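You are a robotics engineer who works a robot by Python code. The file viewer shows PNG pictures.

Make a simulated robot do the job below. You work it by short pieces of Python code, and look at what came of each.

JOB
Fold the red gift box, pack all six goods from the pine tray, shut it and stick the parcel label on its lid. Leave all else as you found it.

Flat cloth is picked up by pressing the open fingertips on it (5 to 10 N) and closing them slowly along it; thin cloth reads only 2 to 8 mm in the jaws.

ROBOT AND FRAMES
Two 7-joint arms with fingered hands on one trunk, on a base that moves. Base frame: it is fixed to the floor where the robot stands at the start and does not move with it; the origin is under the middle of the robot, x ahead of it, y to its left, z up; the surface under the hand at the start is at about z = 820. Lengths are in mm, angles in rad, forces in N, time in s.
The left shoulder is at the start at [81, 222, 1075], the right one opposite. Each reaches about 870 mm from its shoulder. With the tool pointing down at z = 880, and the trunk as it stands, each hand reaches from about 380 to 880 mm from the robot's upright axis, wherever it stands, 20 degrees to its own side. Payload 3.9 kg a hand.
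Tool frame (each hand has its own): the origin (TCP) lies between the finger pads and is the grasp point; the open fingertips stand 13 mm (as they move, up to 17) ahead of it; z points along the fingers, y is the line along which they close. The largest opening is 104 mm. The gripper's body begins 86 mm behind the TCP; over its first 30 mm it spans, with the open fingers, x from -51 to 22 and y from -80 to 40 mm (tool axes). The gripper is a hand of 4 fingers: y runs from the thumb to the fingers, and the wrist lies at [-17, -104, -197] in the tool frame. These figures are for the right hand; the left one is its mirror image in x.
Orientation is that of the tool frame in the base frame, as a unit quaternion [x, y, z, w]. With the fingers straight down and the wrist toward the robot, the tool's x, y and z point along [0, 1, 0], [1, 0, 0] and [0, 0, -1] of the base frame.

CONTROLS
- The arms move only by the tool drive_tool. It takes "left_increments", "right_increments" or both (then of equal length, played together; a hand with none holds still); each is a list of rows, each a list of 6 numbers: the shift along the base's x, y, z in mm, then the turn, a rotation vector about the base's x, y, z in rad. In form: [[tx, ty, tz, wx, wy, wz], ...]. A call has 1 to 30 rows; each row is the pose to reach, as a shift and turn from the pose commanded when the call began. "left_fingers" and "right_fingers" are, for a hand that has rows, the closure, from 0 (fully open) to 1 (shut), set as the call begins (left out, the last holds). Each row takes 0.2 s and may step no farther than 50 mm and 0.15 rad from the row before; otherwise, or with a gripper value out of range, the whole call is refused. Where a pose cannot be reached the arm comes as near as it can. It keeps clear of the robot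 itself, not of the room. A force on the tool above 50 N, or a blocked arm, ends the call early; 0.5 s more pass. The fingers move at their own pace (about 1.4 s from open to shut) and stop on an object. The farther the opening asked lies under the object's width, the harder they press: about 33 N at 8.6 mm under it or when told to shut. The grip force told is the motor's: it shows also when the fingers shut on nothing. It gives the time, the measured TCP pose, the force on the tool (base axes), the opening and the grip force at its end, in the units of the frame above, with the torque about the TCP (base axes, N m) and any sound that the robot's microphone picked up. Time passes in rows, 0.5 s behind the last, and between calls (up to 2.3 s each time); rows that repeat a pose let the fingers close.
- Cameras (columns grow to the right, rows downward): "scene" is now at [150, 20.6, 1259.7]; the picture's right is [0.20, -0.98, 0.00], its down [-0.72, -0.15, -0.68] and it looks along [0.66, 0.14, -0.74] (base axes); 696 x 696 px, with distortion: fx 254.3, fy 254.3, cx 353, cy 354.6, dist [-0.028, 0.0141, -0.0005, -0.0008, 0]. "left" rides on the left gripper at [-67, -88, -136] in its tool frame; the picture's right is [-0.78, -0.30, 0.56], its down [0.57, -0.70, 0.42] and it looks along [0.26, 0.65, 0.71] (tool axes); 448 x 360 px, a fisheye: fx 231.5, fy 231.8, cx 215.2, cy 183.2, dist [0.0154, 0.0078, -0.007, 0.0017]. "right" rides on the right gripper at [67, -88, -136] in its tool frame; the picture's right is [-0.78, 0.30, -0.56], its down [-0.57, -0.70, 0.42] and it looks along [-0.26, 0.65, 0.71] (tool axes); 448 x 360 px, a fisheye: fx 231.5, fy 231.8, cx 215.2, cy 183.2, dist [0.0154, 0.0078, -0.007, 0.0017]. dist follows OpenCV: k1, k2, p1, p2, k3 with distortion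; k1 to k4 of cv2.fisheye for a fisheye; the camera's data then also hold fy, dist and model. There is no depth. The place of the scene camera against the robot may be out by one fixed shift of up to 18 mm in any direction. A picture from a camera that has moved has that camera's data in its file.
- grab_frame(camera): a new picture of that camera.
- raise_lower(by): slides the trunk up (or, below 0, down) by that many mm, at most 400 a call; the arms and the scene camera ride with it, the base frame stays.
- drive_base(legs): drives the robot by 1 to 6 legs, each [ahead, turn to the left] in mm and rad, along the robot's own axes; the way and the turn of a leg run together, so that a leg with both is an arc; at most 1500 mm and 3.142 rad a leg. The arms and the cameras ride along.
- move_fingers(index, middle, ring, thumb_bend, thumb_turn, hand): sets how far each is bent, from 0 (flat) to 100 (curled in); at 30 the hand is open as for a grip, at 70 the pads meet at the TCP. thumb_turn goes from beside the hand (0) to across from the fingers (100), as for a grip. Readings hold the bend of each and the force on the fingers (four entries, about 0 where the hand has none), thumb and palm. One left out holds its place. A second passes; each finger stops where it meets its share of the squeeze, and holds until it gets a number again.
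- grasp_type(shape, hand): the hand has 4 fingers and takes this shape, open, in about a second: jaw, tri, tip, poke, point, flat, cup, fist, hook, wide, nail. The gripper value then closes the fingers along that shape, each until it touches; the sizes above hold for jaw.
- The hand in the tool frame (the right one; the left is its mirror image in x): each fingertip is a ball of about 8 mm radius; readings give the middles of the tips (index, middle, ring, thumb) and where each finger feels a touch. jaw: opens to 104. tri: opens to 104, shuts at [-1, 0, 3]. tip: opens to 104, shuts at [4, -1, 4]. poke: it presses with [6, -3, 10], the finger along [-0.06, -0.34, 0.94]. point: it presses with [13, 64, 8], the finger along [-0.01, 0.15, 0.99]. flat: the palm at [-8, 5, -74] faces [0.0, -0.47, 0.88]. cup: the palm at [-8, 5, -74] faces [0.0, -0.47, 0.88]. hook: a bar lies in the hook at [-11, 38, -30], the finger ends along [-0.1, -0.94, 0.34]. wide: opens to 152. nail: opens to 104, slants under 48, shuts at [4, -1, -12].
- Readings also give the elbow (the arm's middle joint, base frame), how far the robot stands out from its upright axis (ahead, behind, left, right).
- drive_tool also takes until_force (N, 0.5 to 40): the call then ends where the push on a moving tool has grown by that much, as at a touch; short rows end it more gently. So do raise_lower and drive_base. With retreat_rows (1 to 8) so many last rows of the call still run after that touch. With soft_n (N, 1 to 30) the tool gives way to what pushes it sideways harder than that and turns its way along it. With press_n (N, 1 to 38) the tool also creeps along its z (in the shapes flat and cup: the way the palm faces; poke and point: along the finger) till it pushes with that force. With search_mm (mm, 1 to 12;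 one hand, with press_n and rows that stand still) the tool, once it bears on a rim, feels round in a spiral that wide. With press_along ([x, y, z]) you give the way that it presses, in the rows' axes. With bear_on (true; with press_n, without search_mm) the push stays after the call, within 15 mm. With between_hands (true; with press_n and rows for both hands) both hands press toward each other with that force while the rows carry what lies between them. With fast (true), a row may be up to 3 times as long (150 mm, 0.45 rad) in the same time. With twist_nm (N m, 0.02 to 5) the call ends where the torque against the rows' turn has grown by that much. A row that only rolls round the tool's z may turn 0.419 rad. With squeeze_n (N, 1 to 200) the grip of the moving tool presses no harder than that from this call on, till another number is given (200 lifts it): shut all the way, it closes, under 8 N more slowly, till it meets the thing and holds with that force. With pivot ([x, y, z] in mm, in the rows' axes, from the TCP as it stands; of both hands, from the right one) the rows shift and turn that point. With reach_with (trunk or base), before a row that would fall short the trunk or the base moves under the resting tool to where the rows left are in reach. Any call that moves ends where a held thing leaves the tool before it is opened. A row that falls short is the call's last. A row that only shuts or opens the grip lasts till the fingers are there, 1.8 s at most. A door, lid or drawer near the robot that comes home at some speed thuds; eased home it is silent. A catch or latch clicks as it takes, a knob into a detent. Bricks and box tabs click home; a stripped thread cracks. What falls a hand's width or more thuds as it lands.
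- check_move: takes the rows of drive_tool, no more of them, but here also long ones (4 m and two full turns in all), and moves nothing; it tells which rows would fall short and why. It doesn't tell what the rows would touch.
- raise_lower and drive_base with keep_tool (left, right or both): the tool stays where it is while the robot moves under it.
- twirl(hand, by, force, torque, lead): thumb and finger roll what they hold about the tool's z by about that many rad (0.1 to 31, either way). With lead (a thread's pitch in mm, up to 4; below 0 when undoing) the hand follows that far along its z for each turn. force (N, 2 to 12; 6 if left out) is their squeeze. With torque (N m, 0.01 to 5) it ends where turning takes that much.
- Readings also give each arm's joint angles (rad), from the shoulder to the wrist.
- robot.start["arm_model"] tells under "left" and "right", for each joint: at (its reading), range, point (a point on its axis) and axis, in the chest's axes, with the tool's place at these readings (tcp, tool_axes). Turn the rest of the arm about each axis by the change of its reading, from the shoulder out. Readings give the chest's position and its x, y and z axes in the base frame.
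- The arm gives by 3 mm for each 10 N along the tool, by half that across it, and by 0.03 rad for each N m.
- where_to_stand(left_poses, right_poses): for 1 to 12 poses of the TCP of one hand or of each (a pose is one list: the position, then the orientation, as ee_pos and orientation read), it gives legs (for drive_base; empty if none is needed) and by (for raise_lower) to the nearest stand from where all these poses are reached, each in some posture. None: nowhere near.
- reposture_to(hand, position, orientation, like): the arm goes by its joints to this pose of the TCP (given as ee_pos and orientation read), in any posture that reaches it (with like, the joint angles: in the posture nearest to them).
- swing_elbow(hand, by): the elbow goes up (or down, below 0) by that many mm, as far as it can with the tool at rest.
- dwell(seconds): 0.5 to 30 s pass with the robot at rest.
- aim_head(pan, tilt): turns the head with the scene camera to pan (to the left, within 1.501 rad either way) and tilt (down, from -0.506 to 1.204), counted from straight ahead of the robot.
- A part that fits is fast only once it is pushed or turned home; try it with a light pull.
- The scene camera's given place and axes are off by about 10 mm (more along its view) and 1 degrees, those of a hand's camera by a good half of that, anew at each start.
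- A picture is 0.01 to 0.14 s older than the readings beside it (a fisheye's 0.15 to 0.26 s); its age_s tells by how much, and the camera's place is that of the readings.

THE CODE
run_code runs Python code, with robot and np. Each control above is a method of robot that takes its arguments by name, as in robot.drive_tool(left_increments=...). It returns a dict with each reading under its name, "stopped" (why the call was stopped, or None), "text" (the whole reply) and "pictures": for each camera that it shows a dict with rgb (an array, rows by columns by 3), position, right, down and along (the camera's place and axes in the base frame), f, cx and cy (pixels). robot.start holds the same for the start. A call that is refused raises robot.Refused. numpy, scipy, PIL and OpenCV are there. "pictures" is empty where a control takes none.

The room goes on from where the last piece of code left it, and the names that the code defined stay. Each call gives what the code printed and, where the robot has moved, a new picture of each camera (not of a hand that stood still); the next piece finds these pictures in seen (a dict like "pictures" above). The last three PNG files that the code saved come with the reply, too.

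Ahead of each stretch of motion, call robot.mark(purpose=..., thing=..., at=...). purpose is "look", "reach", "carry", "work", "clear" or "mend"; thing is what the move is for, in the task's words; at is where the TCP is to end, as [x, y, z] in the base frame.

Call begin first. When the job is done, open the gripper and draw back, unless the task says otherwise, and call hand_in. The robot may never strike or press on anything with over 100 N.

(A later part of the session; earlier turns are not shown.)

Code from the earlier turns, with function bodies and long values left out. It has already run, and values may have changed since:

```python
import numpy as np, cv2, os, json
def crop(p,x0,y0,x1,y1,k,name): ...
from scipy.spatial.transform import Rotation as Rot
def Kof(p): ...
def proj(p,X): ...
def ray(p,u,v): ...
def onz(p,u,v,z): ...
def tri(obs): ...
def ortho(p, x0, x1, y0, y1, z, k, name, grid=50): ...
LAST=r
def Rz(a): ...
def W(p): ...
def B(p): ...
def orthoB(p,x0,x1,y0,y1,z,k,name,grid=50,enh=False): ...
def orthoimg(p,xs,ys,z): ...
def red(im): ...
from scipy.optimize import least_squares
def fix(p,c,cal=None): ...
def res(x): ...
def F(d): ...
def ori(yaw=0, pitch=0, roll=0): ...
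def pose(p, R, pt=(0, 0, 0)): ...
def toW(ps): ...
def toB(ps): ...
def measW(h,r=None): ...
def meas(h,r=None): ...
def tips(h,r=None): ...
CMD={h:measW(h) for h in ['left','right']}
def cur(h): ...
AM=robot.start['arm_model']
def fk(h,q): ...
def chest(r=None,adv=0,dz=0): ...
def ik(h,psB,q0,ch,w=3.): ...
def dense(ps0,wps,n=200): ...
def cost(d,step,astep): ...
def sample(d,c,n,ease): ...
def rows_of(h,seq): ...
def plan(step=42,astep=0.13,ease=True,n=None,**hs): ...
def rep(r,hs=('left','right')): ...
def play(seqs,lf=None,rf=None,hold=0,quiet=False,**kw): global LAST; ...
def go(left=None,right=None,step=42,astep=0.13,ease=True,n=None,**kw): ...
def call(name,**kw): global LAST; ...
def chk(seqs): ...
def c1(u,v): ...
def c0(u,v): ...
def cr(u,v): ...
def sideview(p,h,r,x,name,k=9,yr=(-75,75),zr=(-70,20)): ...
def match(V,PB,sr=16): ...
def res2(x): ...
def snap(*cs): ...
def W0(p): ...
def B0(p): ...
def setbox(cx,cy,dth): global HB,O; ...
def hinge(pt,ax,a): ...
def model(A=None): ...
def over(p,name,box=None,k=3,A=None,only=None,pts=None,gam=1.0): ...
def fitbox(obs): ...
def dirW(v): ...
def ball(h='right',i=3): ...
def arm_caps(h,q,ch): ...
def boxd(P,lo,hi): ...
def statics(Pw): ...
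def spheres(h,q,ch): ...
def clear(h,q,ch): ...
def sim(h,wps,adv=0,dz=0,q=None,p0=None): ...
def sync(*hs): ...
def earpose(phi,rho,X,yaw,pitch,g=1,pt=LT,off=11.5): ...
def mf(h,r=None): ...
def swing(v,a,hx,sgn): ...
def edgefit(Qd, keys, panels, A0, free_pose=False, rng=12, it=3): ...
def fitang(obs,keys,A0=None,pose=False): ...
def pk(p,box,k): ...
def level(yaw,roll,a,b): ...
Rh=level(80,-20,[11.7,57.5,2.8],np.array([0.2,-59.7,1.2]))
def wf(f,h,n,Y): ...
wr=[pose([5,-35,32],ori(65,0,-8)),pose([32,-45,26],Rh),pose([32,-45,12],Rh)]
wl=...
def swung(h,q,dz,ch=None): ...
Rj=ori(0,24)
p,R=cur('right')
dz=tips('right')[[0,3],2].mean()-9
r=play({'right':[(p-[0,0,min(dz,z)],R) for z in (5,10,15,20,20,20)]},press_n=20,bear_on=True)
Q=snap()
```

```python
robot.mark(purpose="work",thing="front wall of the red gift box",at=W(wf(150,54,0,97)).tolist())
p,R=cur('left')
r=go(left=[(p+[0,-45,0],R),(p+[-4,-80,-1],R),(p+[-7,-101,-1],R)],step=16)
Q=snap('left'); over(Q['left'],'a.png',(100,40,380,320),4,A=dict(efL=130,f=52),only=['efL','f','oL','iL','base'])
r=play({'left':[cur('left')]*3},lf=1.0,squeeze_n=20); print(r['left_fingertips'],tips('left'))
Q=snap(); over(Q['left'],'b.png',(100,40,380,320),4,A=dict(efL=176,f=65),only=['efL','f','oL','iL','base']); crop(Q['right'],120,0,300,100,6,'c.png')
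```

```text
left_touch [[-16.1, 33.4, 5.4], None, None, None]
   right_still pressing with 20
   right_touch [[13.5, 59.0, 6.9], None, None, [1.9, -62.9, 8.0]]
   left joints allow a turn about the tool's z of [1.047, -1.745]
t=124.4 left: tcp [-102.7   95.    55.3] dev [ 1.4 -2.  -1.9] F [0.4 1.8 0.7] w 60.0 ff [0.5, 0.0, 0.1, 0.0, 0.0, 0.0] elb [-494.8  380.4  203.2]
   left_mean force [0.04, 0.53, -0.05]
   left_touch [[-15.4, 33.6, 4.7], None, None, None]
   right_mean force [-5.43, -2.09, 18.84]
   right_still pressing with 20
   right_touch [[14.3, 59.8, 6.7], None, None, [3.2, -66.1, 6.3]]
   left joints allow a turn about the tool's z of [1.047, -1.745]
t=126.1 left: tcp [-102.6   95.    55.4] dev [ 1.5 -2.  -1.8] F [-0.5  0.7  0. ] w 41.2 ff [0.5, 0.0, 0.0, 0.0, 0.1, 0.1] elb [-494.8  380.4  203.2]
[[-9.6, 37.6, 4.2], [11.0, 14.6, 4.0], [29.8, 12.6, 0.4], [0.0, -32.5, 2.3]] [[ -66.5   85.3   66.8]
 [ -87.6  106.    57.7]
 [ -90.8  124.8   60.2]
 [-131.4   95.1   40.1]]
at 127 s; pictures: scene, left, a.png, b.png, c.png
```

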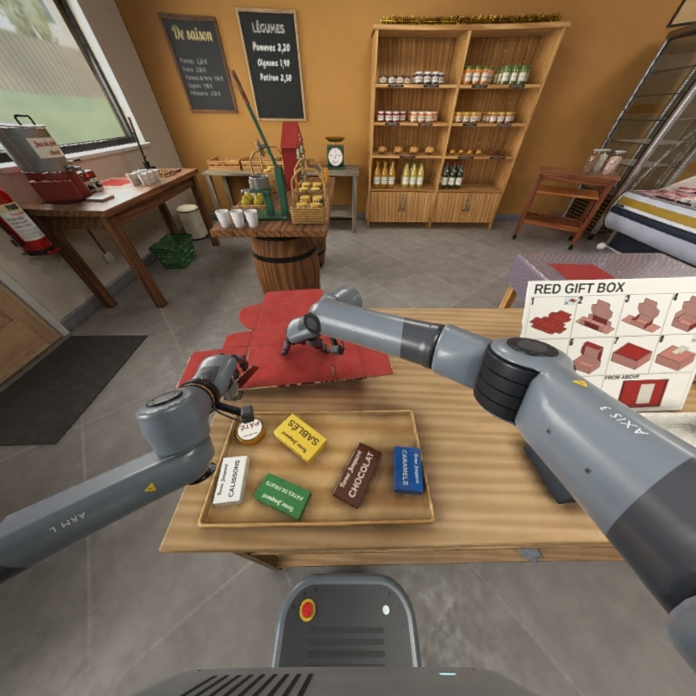

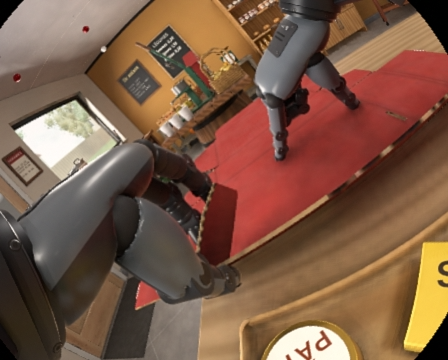

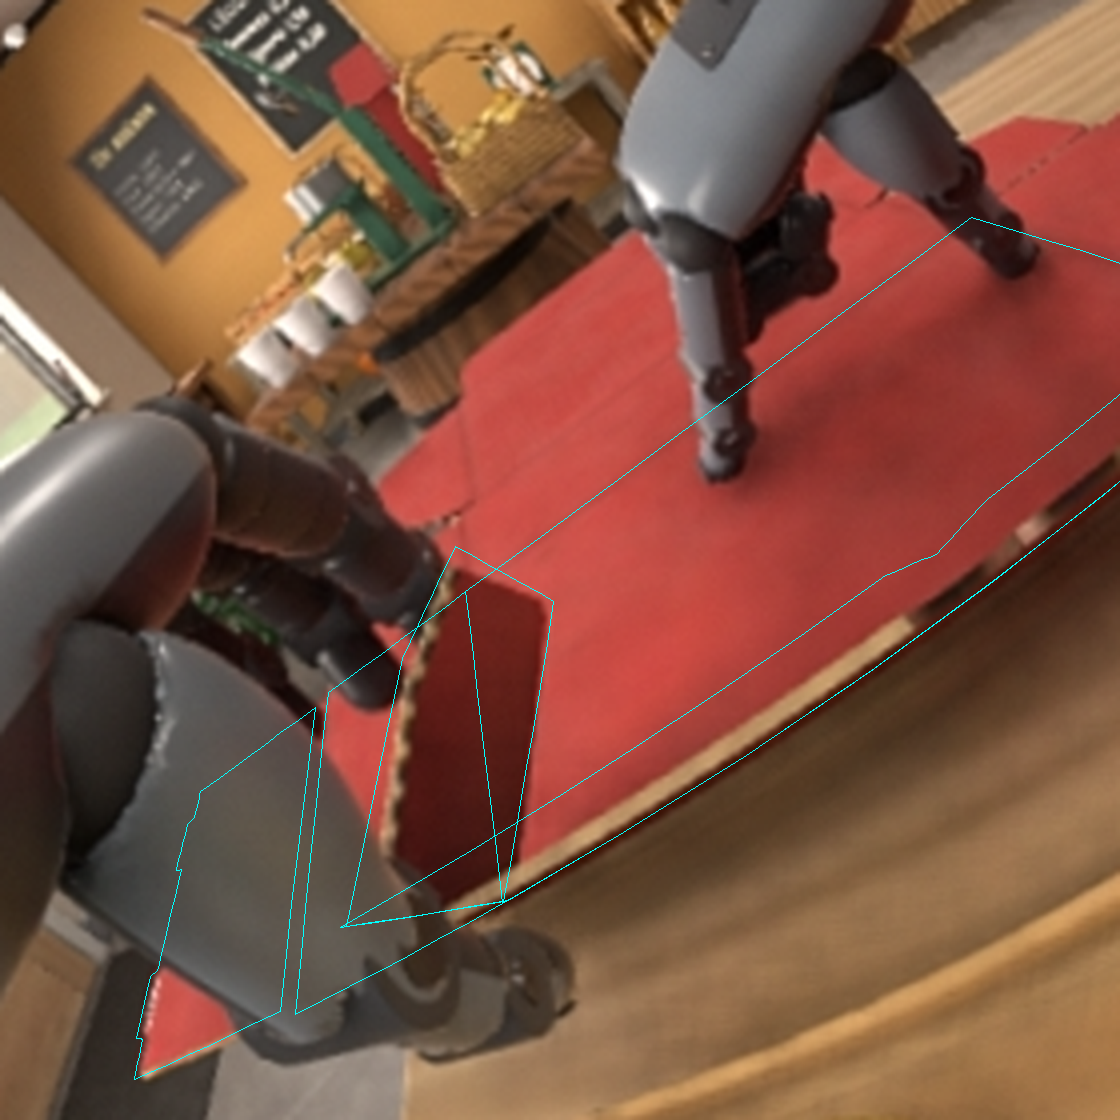

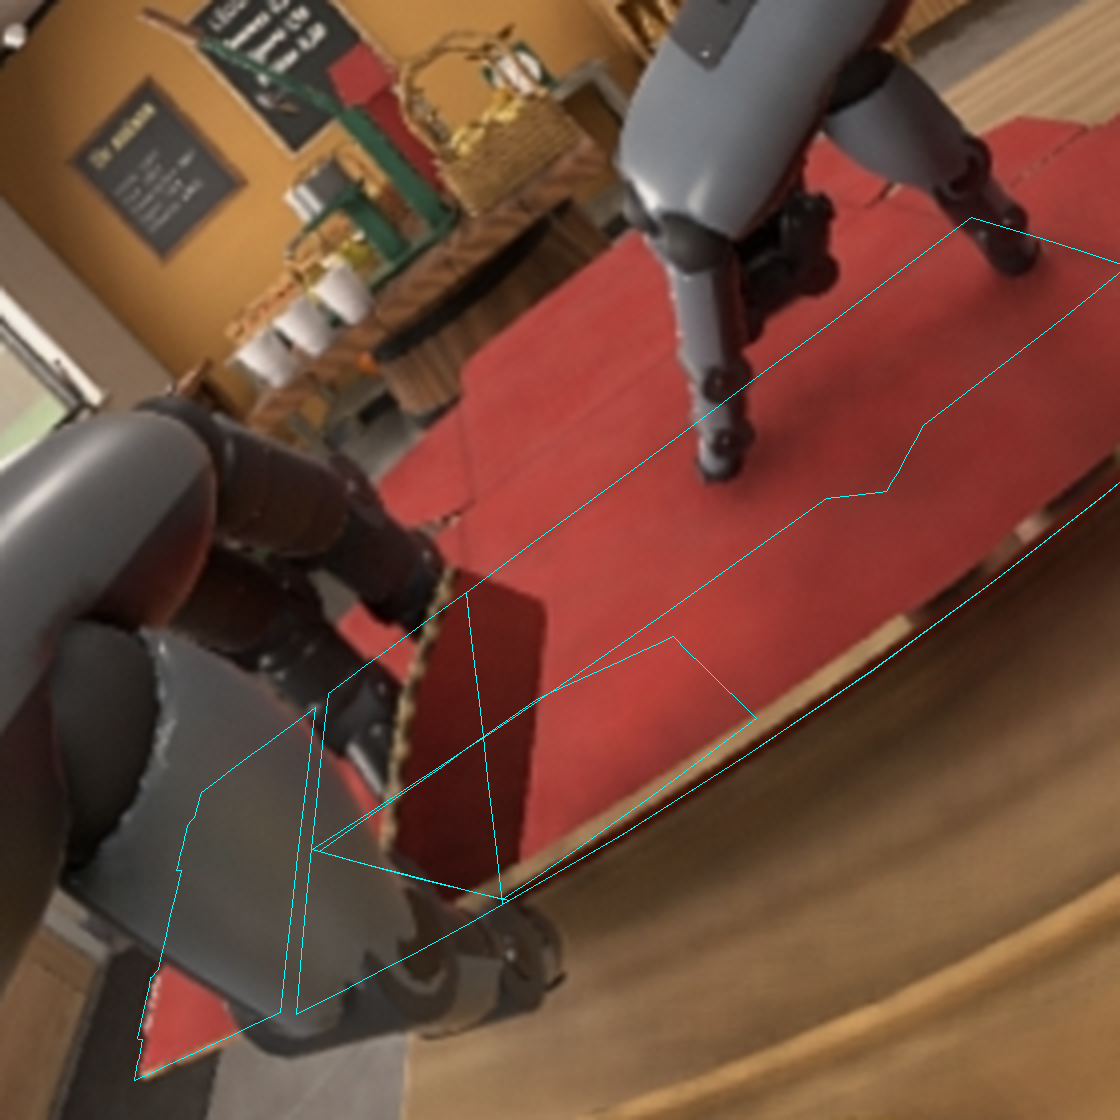

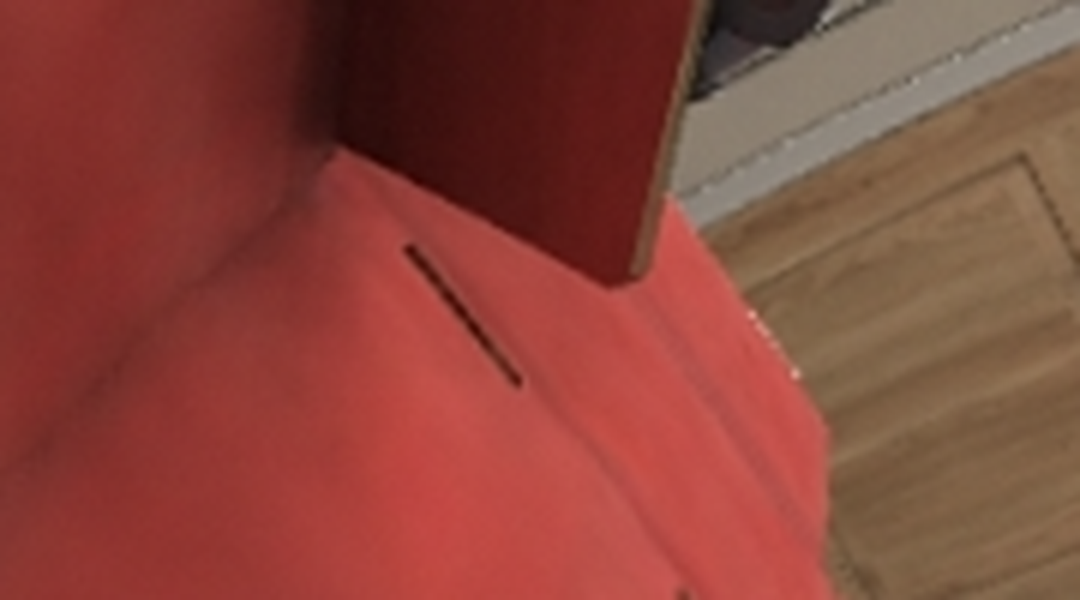

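```python
r=play({'left':[cur('left')]*7},lf=1.0); print(r['left_fingertips'],tips('left'),r['left_gripper_force'])
Q=snap(); over(Q['left'],'b.png',(100,40,380,320),4,A=dict(efL=176,f=55),only=['efL','f','oL','iL','base']); crop(Q['right'],120,0,300,100,6,'c.png')
```

```text
left_mean force [-1.57, -0.06, 1.52]
   left_touch [None, [9.7, -3.0, 4.6], None, [-0.9, -7.8, 1.1]]
   right_mean force [-3.71, -1.32, 19.39]
   right_still pressing with 20
   right_touch [[13.6, 59.6, 6.8], None, None, [4.1, -66.9, 6.8]]
   left joints allow a turn about the tool's z of [1.047, -1.745]
t=129.7 left: tcp [-102.2   95.2   57.8] dev [ 1.9 -1.8  0.6] F [-1.5 -0.4  3. ] w 7.6 ff [0.1, 12.7, 0.0, 0.1, 13.4, 0.0] elb [-494.2  380.6  204.8]
[[-7.7, 9.4, -0.3], [10.8, 1.9, 4.5], [30.0, 3.3, 1.5], [0.2, -13.5, 2.4]] [[ -93.8   87.4   61.9]
 [ -98.6  106.    54.5]
 [ -98.4  125.2   57.9]
 [-113.6   95.5   50.1]] 20.6
at 131 s; pictures: scene, right, left, b.png, c.png
```

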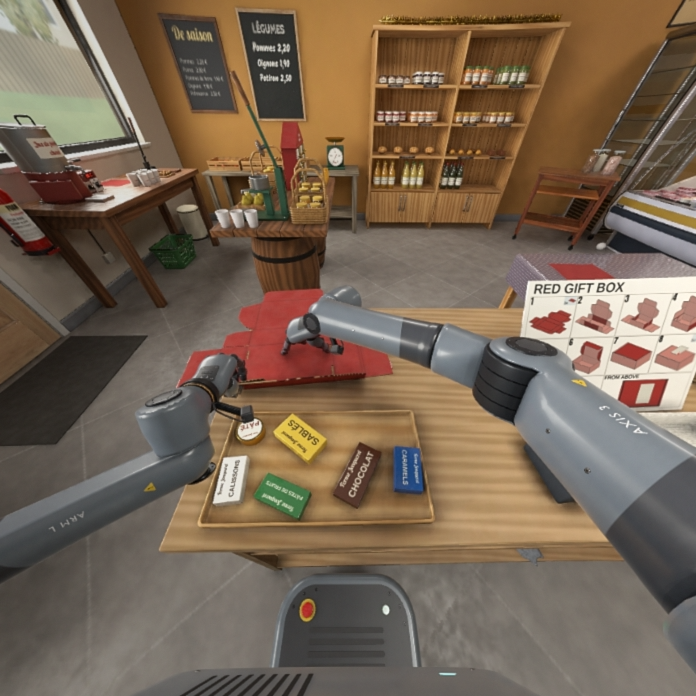

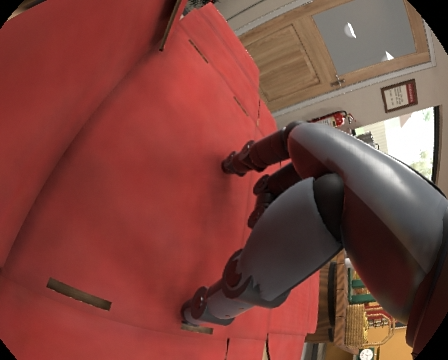

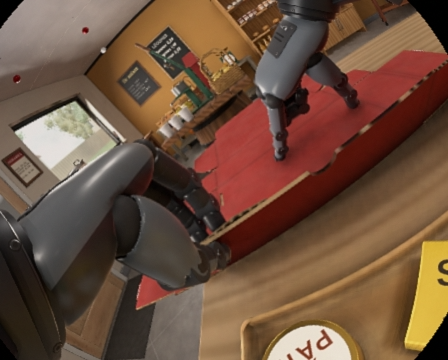

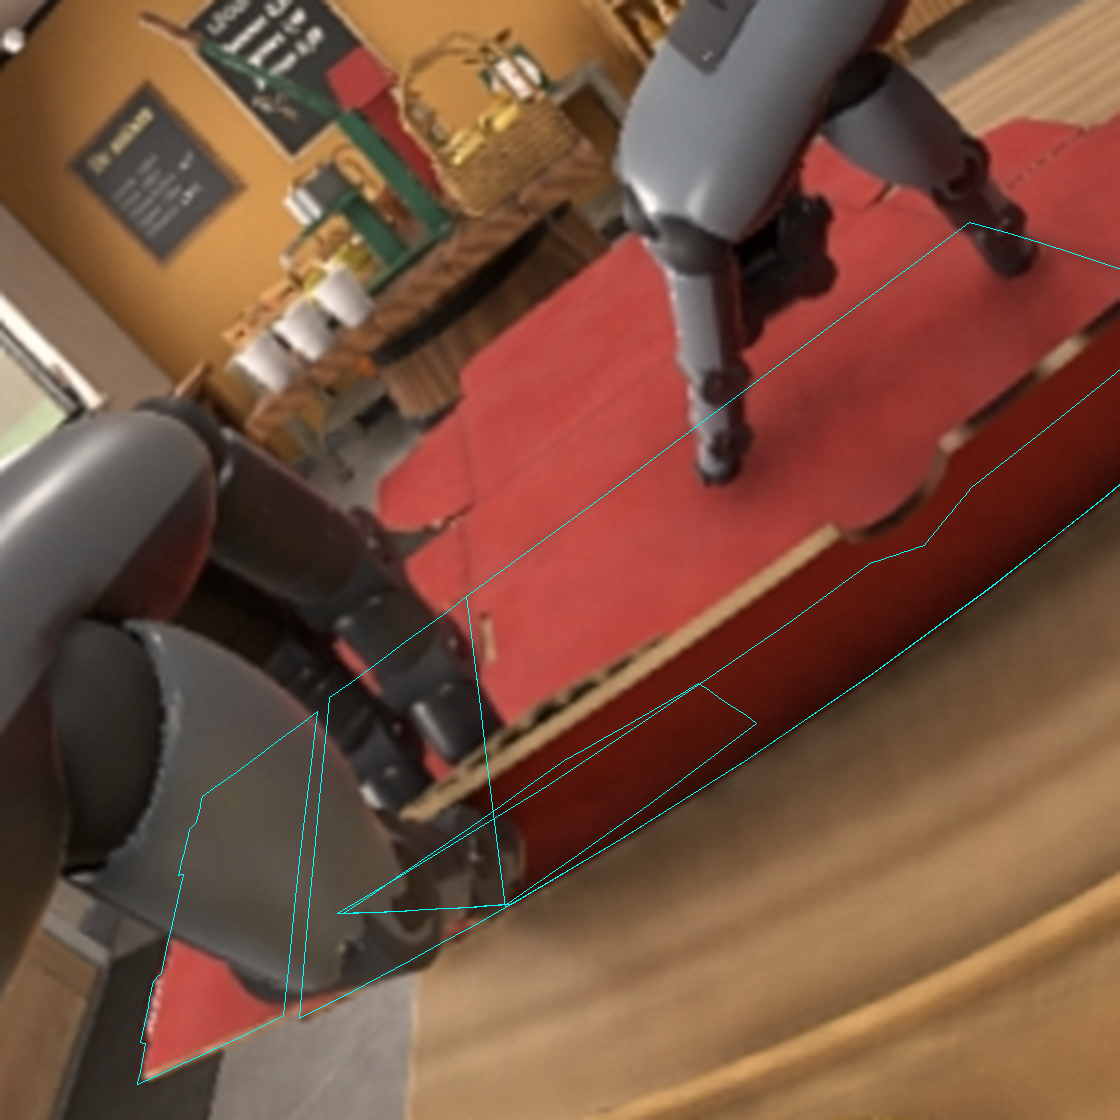

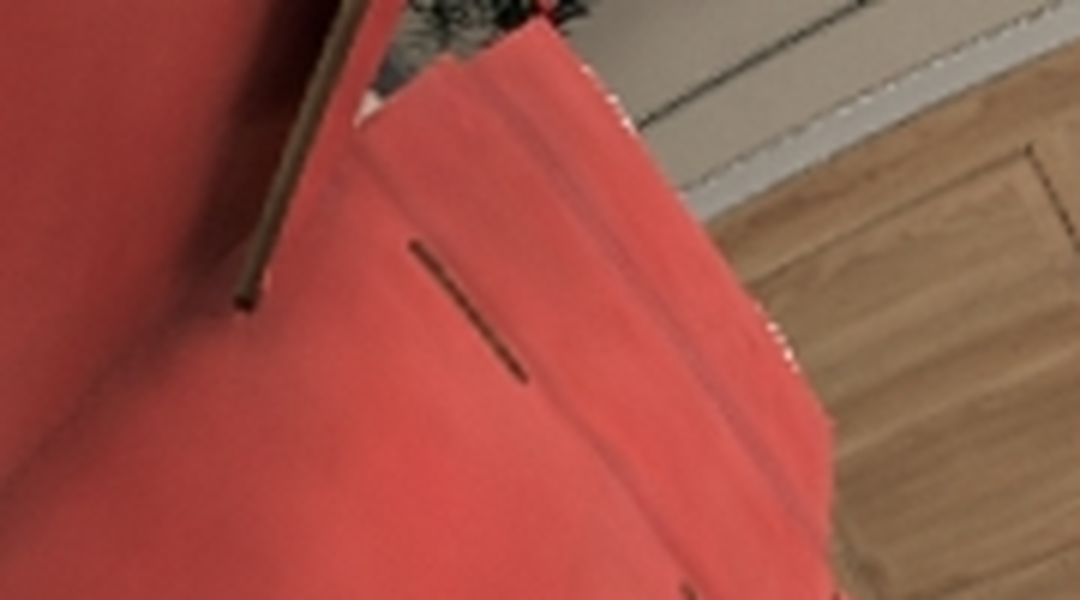

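```python
a=pk(Q['left'],(100,40),4); c=pk(Q['right'],(120,0),6)
fitang([(*a(835,530),'f',4),(*a(405,812),'f',5),(*c(245,303),'efL',4)],['f','efL'],dict(f=62,efL=170))
fitang([(*a(835,530),'f',4),(*a(660,640),'efL',2)],['f','efL'],dict(f=62,efL=170))
over(Q['right'],'a.png',(100,0,260,100),7,A=dict(f=63,efL=175),only=['efL','f','base']); crop(Q['left'],180,160,330,260,7,'b.png')
```

```text
{'f': np.float64(63.9), 'efL': np.float64(173.2)} res [ -1.   -4.9 -21.6  12.   -1.4   3.7]
{'f': np.float64(63.2), 'efL': np.float64(175.1)} res [ -0.3  -4.  -30.   17.8]
at 131 s; pictures: a.png, b.png
```

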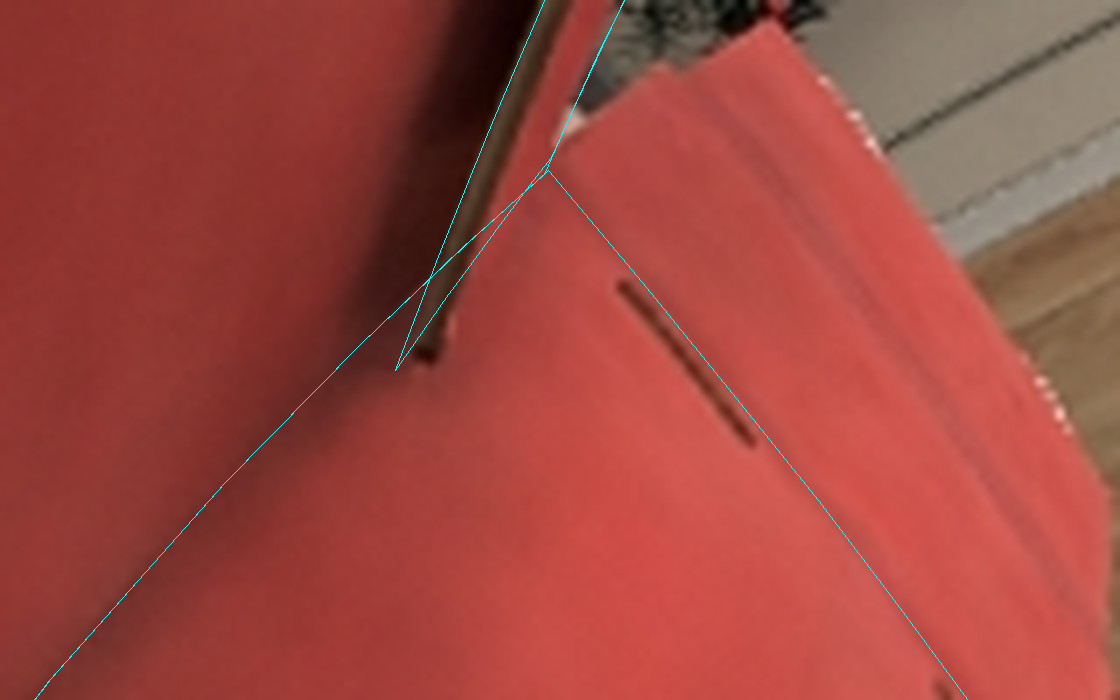

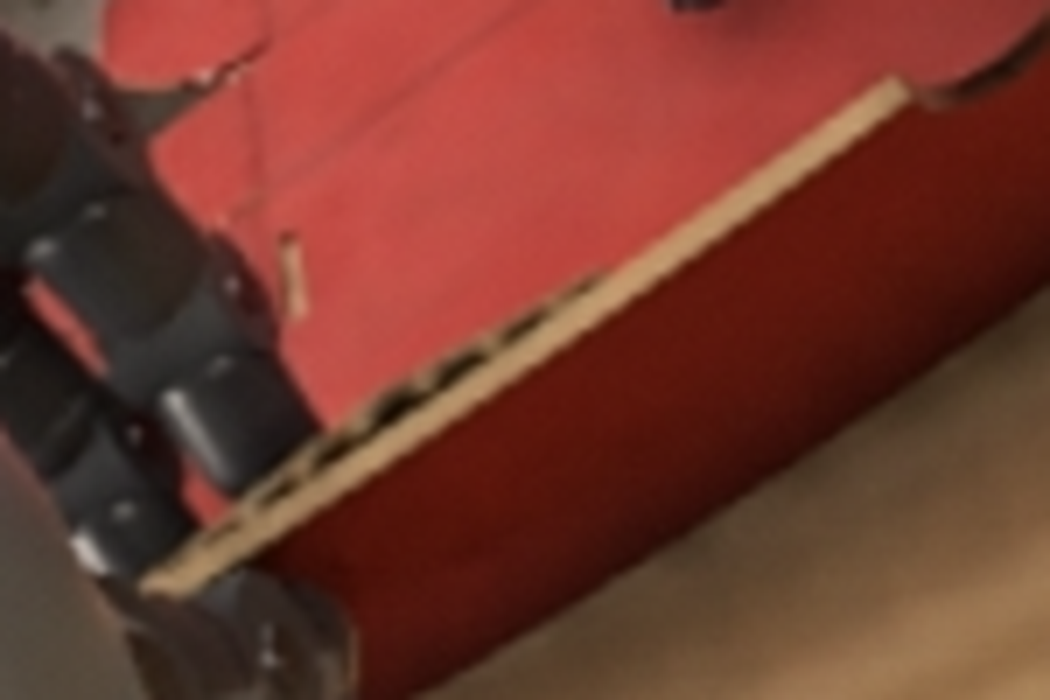

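```python
ft=np.array(LAST['left_fingertips']); PT=(ft[1]+ft[3])/2
p,R=cur('left'); pp=p+R@PT; print(pp)
rr=np.hypot(pp[0]+80,pp[2]-2)+1.5; f0=np.degrees(np.arctan2(pp[2]-2,-(pp[0]+80))); Yp=pp[1]; print(rr,f0)
def fpose(f): return pose(wf(f,rr,0,Yp),ori(0,24-(f-f0)*0.75),PT)
def wallinfo():
    ft=np.array(LAST['left_fingertips']); p,R=meas('left'); q=p+R@((ft[1]+ft[3])/2); Fm=mf('left')
    f=np.degrees(np.arctan2(q[2]-2,-(q[0]+80))); t=np.radians(f)
    print('f %.1f r %.1f Ft %.1f Fr %.1f'%(f,np.hypot(q[0]+80,q[2]-2),-(Fm[0]*np.sin(t)+Fm[2]*np.cos(t)),-Fm[0]*np.cos(t)+Fm[2]*np.sin(t)),LAST['left_finger forces'])
r=go(left=[fpose(f) for f in (70,80,88)],step=7,hold=2,quiet=True); wallinfo()
r=go(left=[fpose(f) for f in (95,101)],step=6,hold=2,quiet=True); wallinfo()
r=go(left=[fpose(f) for f in (107,113)],step=5,hold=2,quiet=True); wallinfo()
Q=snap(); over(Q['right'],'a.png',(100,0,300,140),6,A=dict(f=108,efL=172),only=['efL','f','base'])
```

```text
[-108.   102.5   51.6]
58.48564358929676 60.58572934457209
f 89.9 r 57.1 Ft 2.9 Fr -3.7 [0.0, 10.9, 0.1, 0.1, 13.8, 0.0]
f 102.4 r 57.5 Ft 3.2 Fr -1.6 [0.0, 11.1, 0.1, 0.0, 14.5, 0.0]
f 109.2 r 60.2 Ft 8.3 Fr -1.2 [0.0, 8.9, 0.0, 0.0, 17.7, 0.0]
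at 138 s; pictures: scene, left, a.png
```

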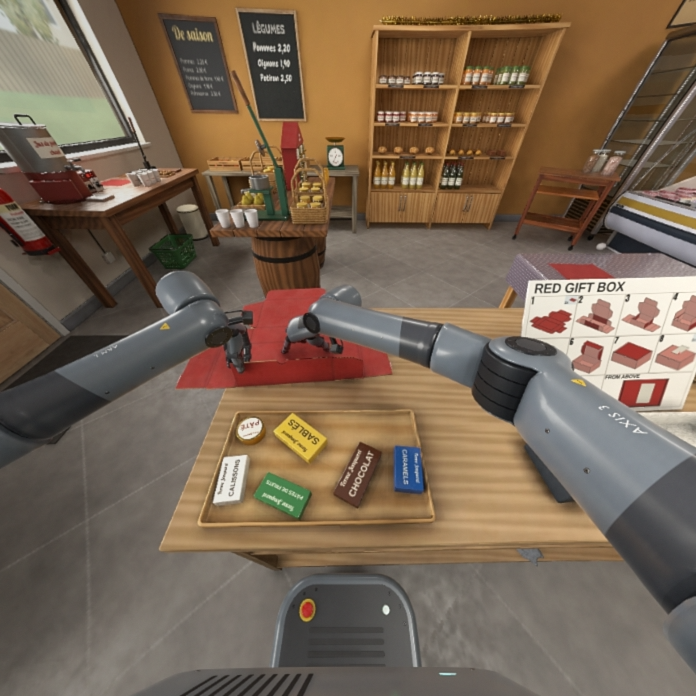

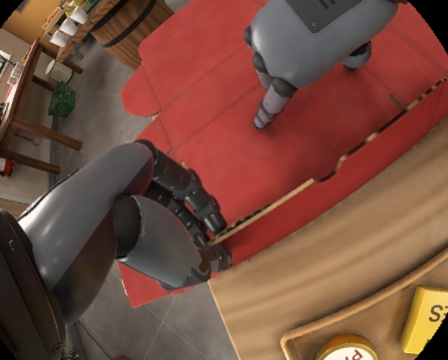

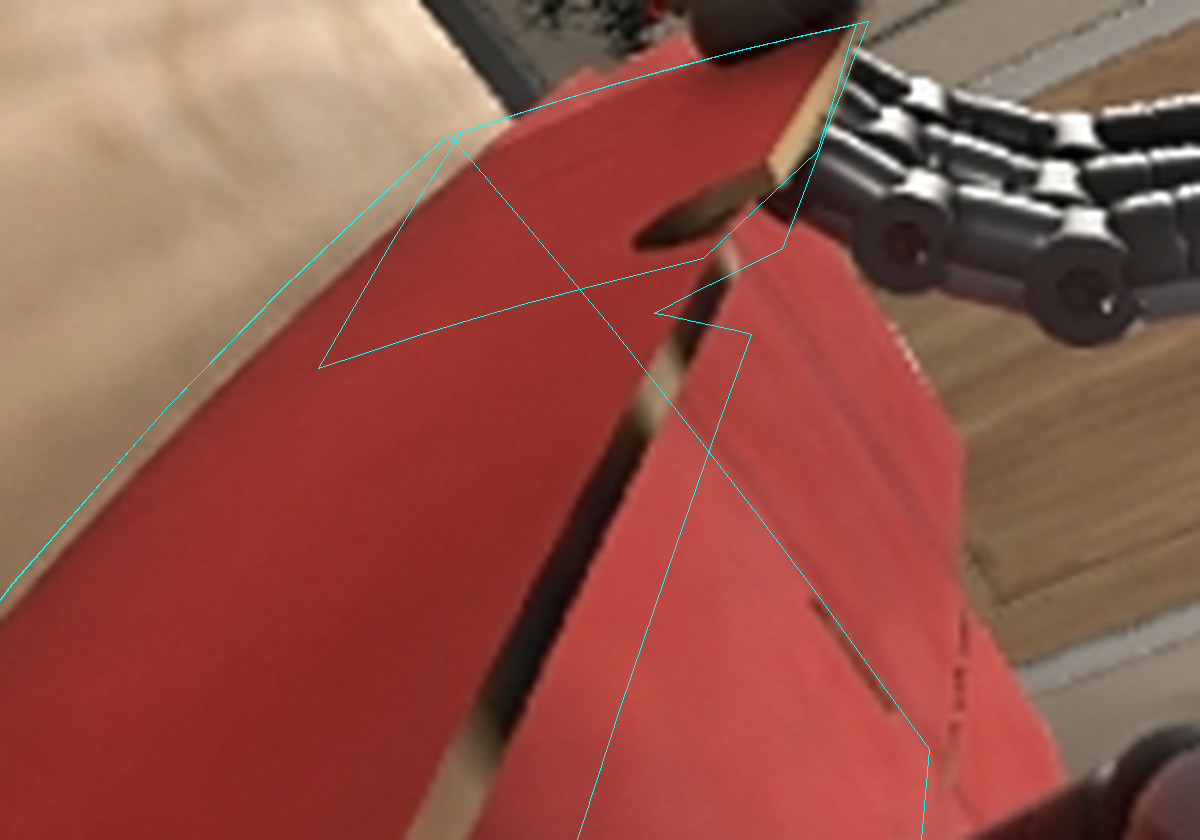

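```python
robot.mark(purpose="clear",thing="front wall of the red gift box",at=W([-60,140,130]).tolist())
r=go(left=[fpose(f) for f in (100,88,78)],step=10,quiet=True)
p,R=cur('left')
r=play({'left':[(p+d,R) for d in ([1,0,2],[2,0,6],[0,3,22],[0,10,45],[5,22,62])]},lf=0.5)
Q=snap(); over(Q['left'],'a.png',(100,40,380,320),4,A=dict(efL=95,f=57),only=['efL','f','oL','iL','base','slot*']); over(Q['scene'],'b.png',(130,260,430,440),4,A=dict(efL=95,f=57)); over(Q['right'],'c.png',(0,0,320,360),3,A=dict(f=57,efL=95),only=['efL','f','base','slot*'])
```

```text
right_still pressing with 20
   right_touch [[13.9, 59.9, 7.0], None, None, [3.3, -67.8, 7.4]]
   left joints allow a turn about the tool's z of [4.189, -1.745]
t=141.8 left: tcp [-81.  118.2 125.1] dev [ 1.2 -0.8 -0.6] F [0.2 0.3 0.4] w 52.8 ff [0.0, 0.1, 0.0, 0.1, 0.0, 0.1] elb [-451.8  392.5  265. ]
at 143 s; pictures: scene, left, a.png, b.png, c.png
```

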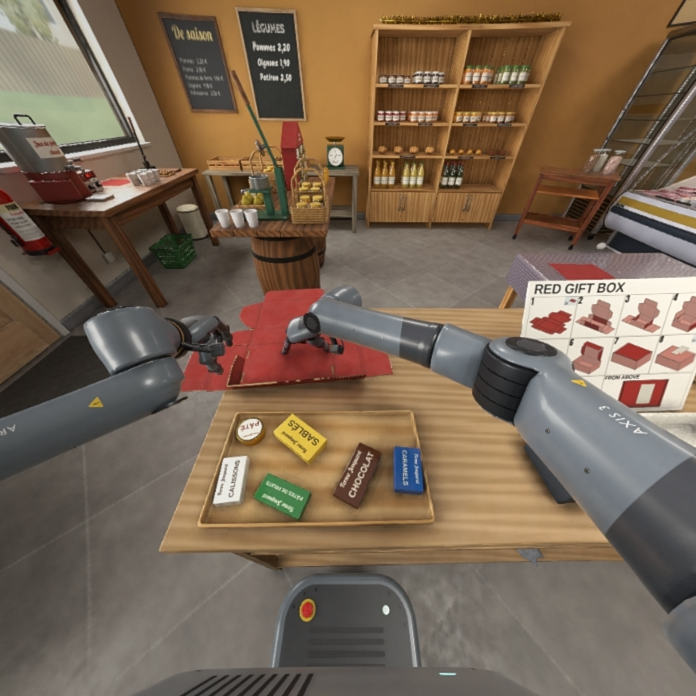

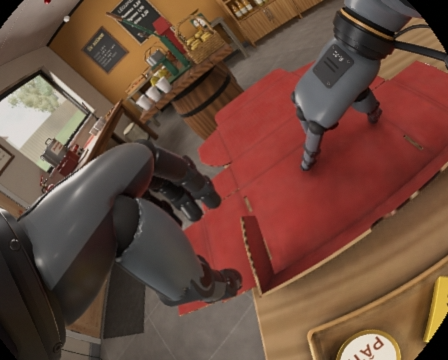

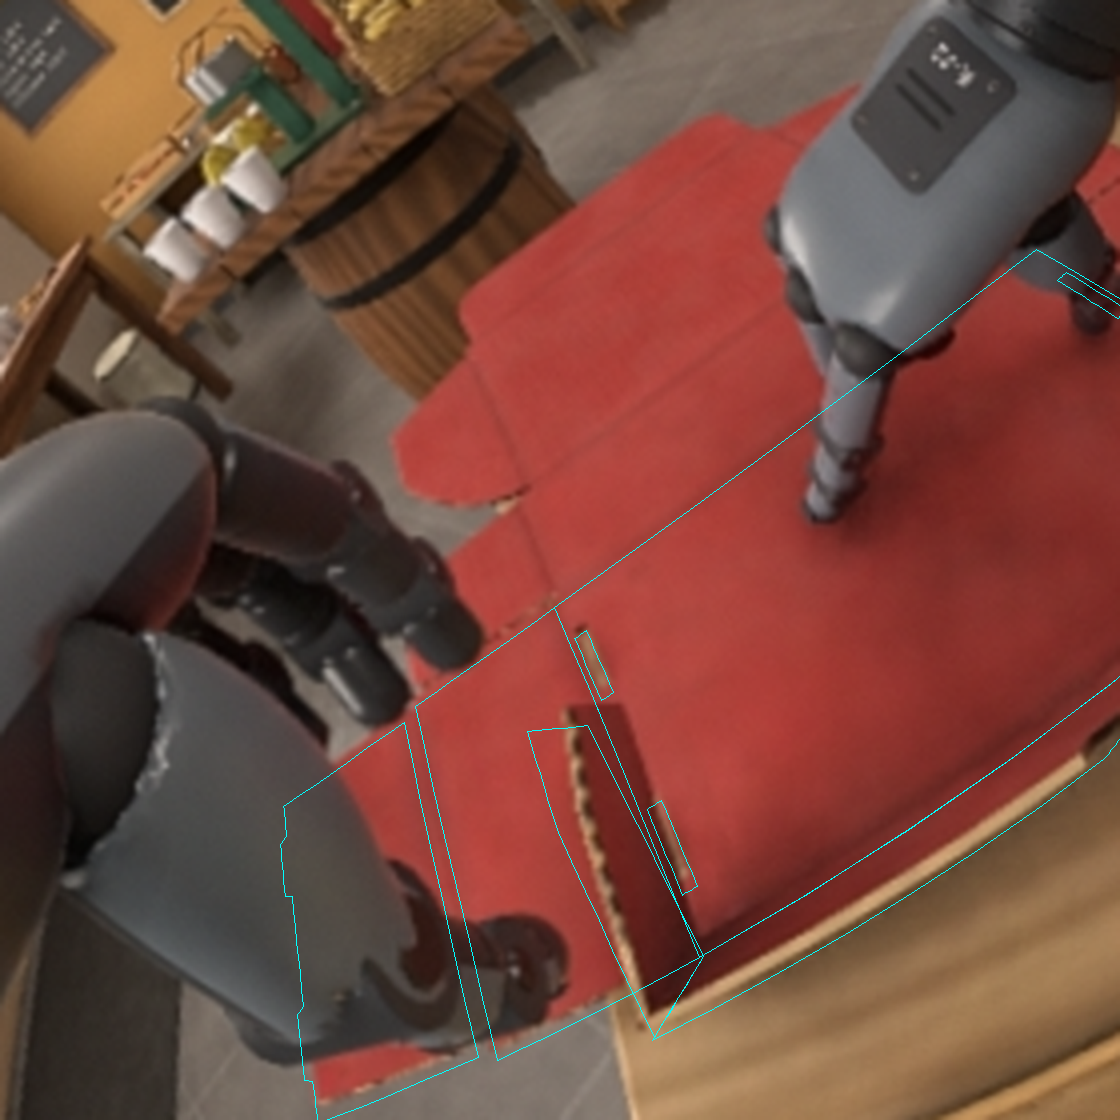

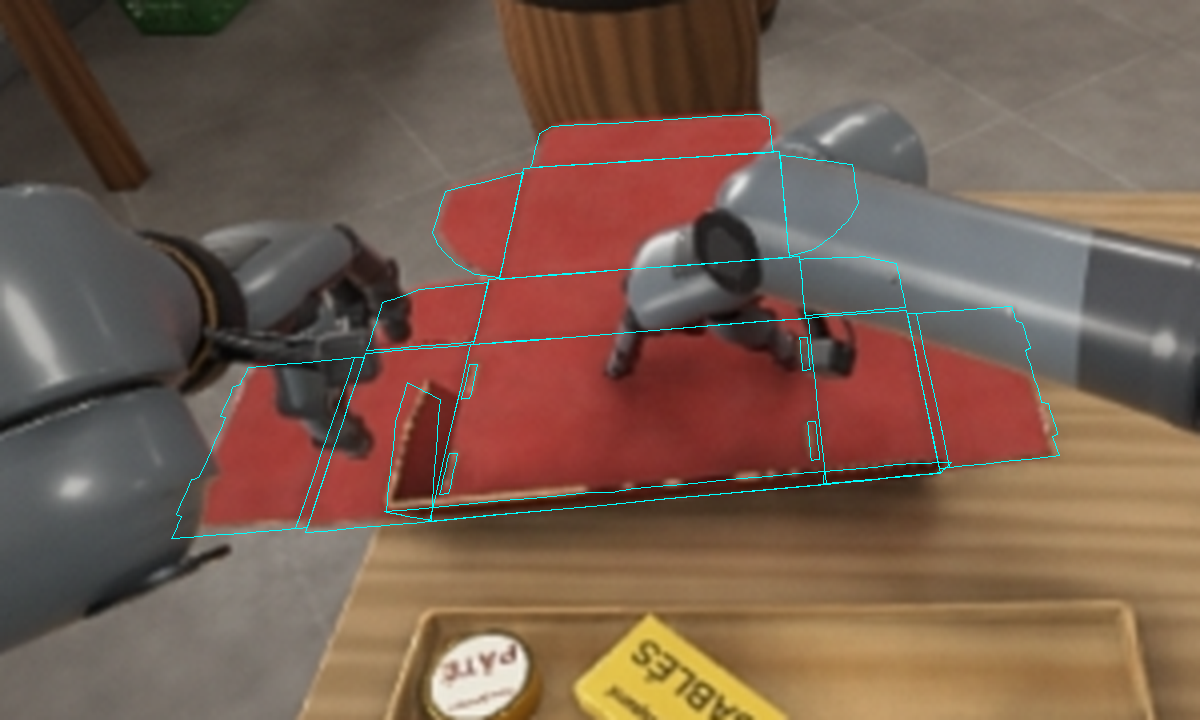

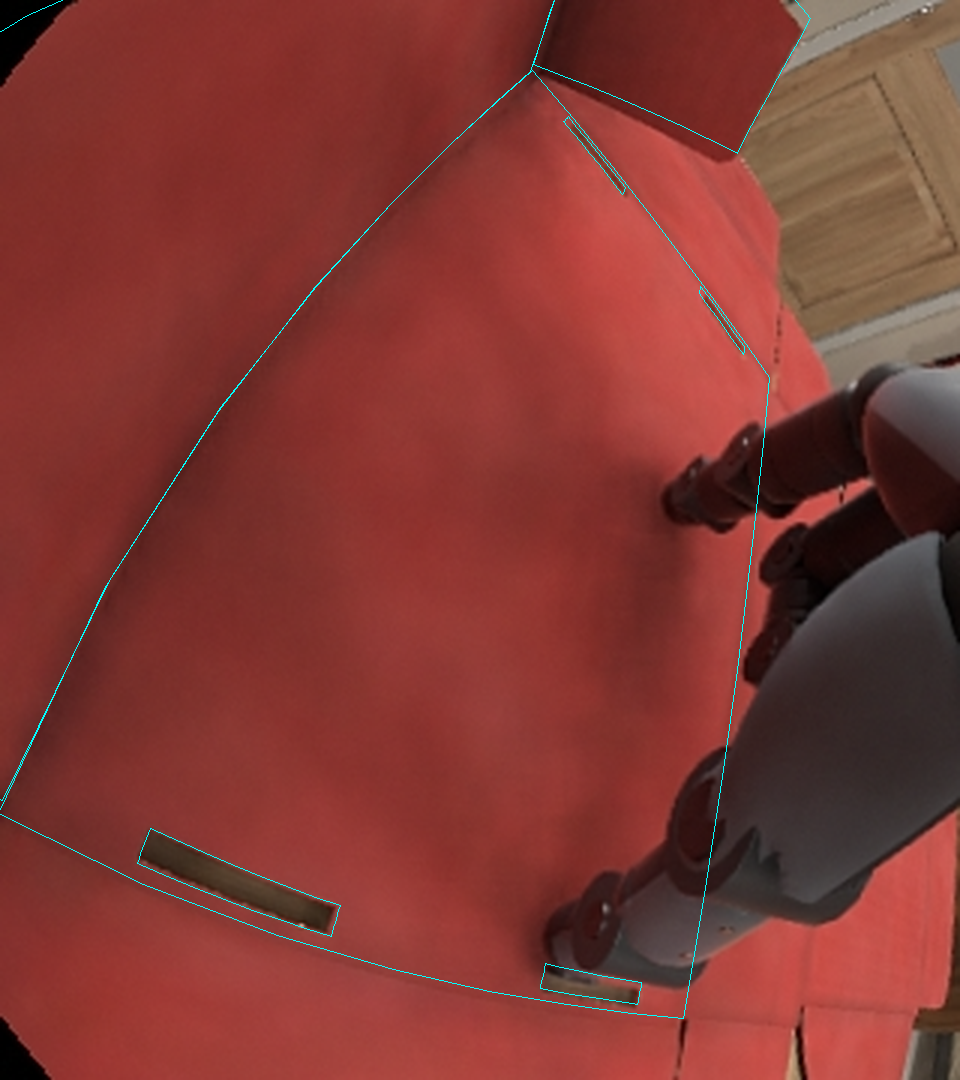

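```python
setbox(1.2,0,-0.7)
sync('left'); Rj=ori(0,25)
robot.mark(purpose="reach",thing="front wall of the red gift box",at=W(wf(58,55,10,115)).tolist())
wl=[pose(wf(58.5,100,19,64),ori(0,20)),pose(wf(58.5,56,19,63),Rj),pose(wf(58.5,55,17,85),Rj),pose(wf(58.5,55,14,115),Rj)]
sim('left',wl)
r=go(left=wl,step=20); print(tips('left'))
r=play({'left':[cur('left')]*10},lf=1.0,squeeze_n=25); print(r['left_fingertips'],tips('left'),r['left_gripper_force'])
Q=snap(); over(Q['left'],'a.png',(100,40,380,320),4,A=dict(efL=0,f=64),only=['efL','f','oL','iL','base','slot*']); over(Q['scene'],'b.png',(130,260,430,440),4,A=dict(efL=0,f=64)); over(Q['right'],'c.png',(60,0,320,140),4,A=dict(f=64,efL=0),only=['efL','f','base','slot*'])
```

```text
box now [ -5.6 198.    0. ] 9.200000000000001
left [-116.    64.    97.2] err 0.0/0.0 q [0.16, 1.15, -0.68, 2.39, -0.02, -1.23, 1.35] elb0 [-529.5  488.7  216.1] {}
left [-93.1  63.   59.7] err 0.0/0.0 q [0.14, 1.07, -0.75, 2.23, -0.25, -1.1, 1.42] elb0 [-532.8  476.1  192.8] {'goods': (52, 'wrist')}
left [-94.2  85.   57.8] err 0.0/0.0 q [0.08, 1.13, -0.7, 2.24, -0.24, -1.04, 1.45] elb0 [-547.7  486.3  206.7] {'goods': (50, 'wrist')}
left [-96.8 115.   56.2] err 0.0/0.0 q [-0.01, 1.21, -0.62, 2.24, -0.23, -0.95, 1.49] elb0 [-567.8  497.8  227.4] {'goods': (48, 'wrist')}
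   right_still pressing with 20
   right_touch [[14.4, 60.2, 6.7], None, None, [3.3, -68.0, 7.8]]
   left joints allow a turn about the tool's z of [1.047, -1.92]
t=145.8 left: tcp [-96.8 115.5  57.1] dev [-0.   0.5  0.9] F [-1.2 -0.  -0.1] w 52.4 ff [0.0, 0.1, 0.3, 0.0, 0.1, 0.0] elb [-503.7  389.4  231.4]
[[ -64.2  105.4   68.6]
 [ -64.1  126.7   67.4]
 [ -65.4  147.5   70.2]
 [-127.   114.8   39.9]]
   left_mean force [-0.2, 0.01, 0.07]
   left_touch [[-5.8, -8.4, 1.7], [13.0, -4.9, 3.6], None, [-0.5, -10.6, 1.9]]
   right_mean force [-0.74, -2.08, 20.48]
   right_still pressing with 20
   right_touch [[14.1, 59.9, 6.7], None, None, [3.8, -68.0, 8.5]]
   left joints allow a turn about the tool's z of [1.047, -1.92]
t=149.1 left: tcp [-97.3 115.6  57.1] dev [-0.5  0.6  0.9] F [-1.8 -0.1  1.6] w 0.1 ff [10.8, 2.6, 0.0, 0.0, 14.4, 0.0] elb [-500.1  386.7  229.7]
[[-6.1, -3.3, 2.4], [11.1, 1.2, 2.7], [31.0, 17.8, 0.4], [-0.2, -16.5, 1.9]] [[ -99.2  109.5   53.5]
 [ -95.1  126.7   55.2]
 [ -81.1  146.7   64.3]
 [-111.4  115.3   48.4]] 17.2
at 150 s; pictures: scene, left, a.png, b.png, c.png
```

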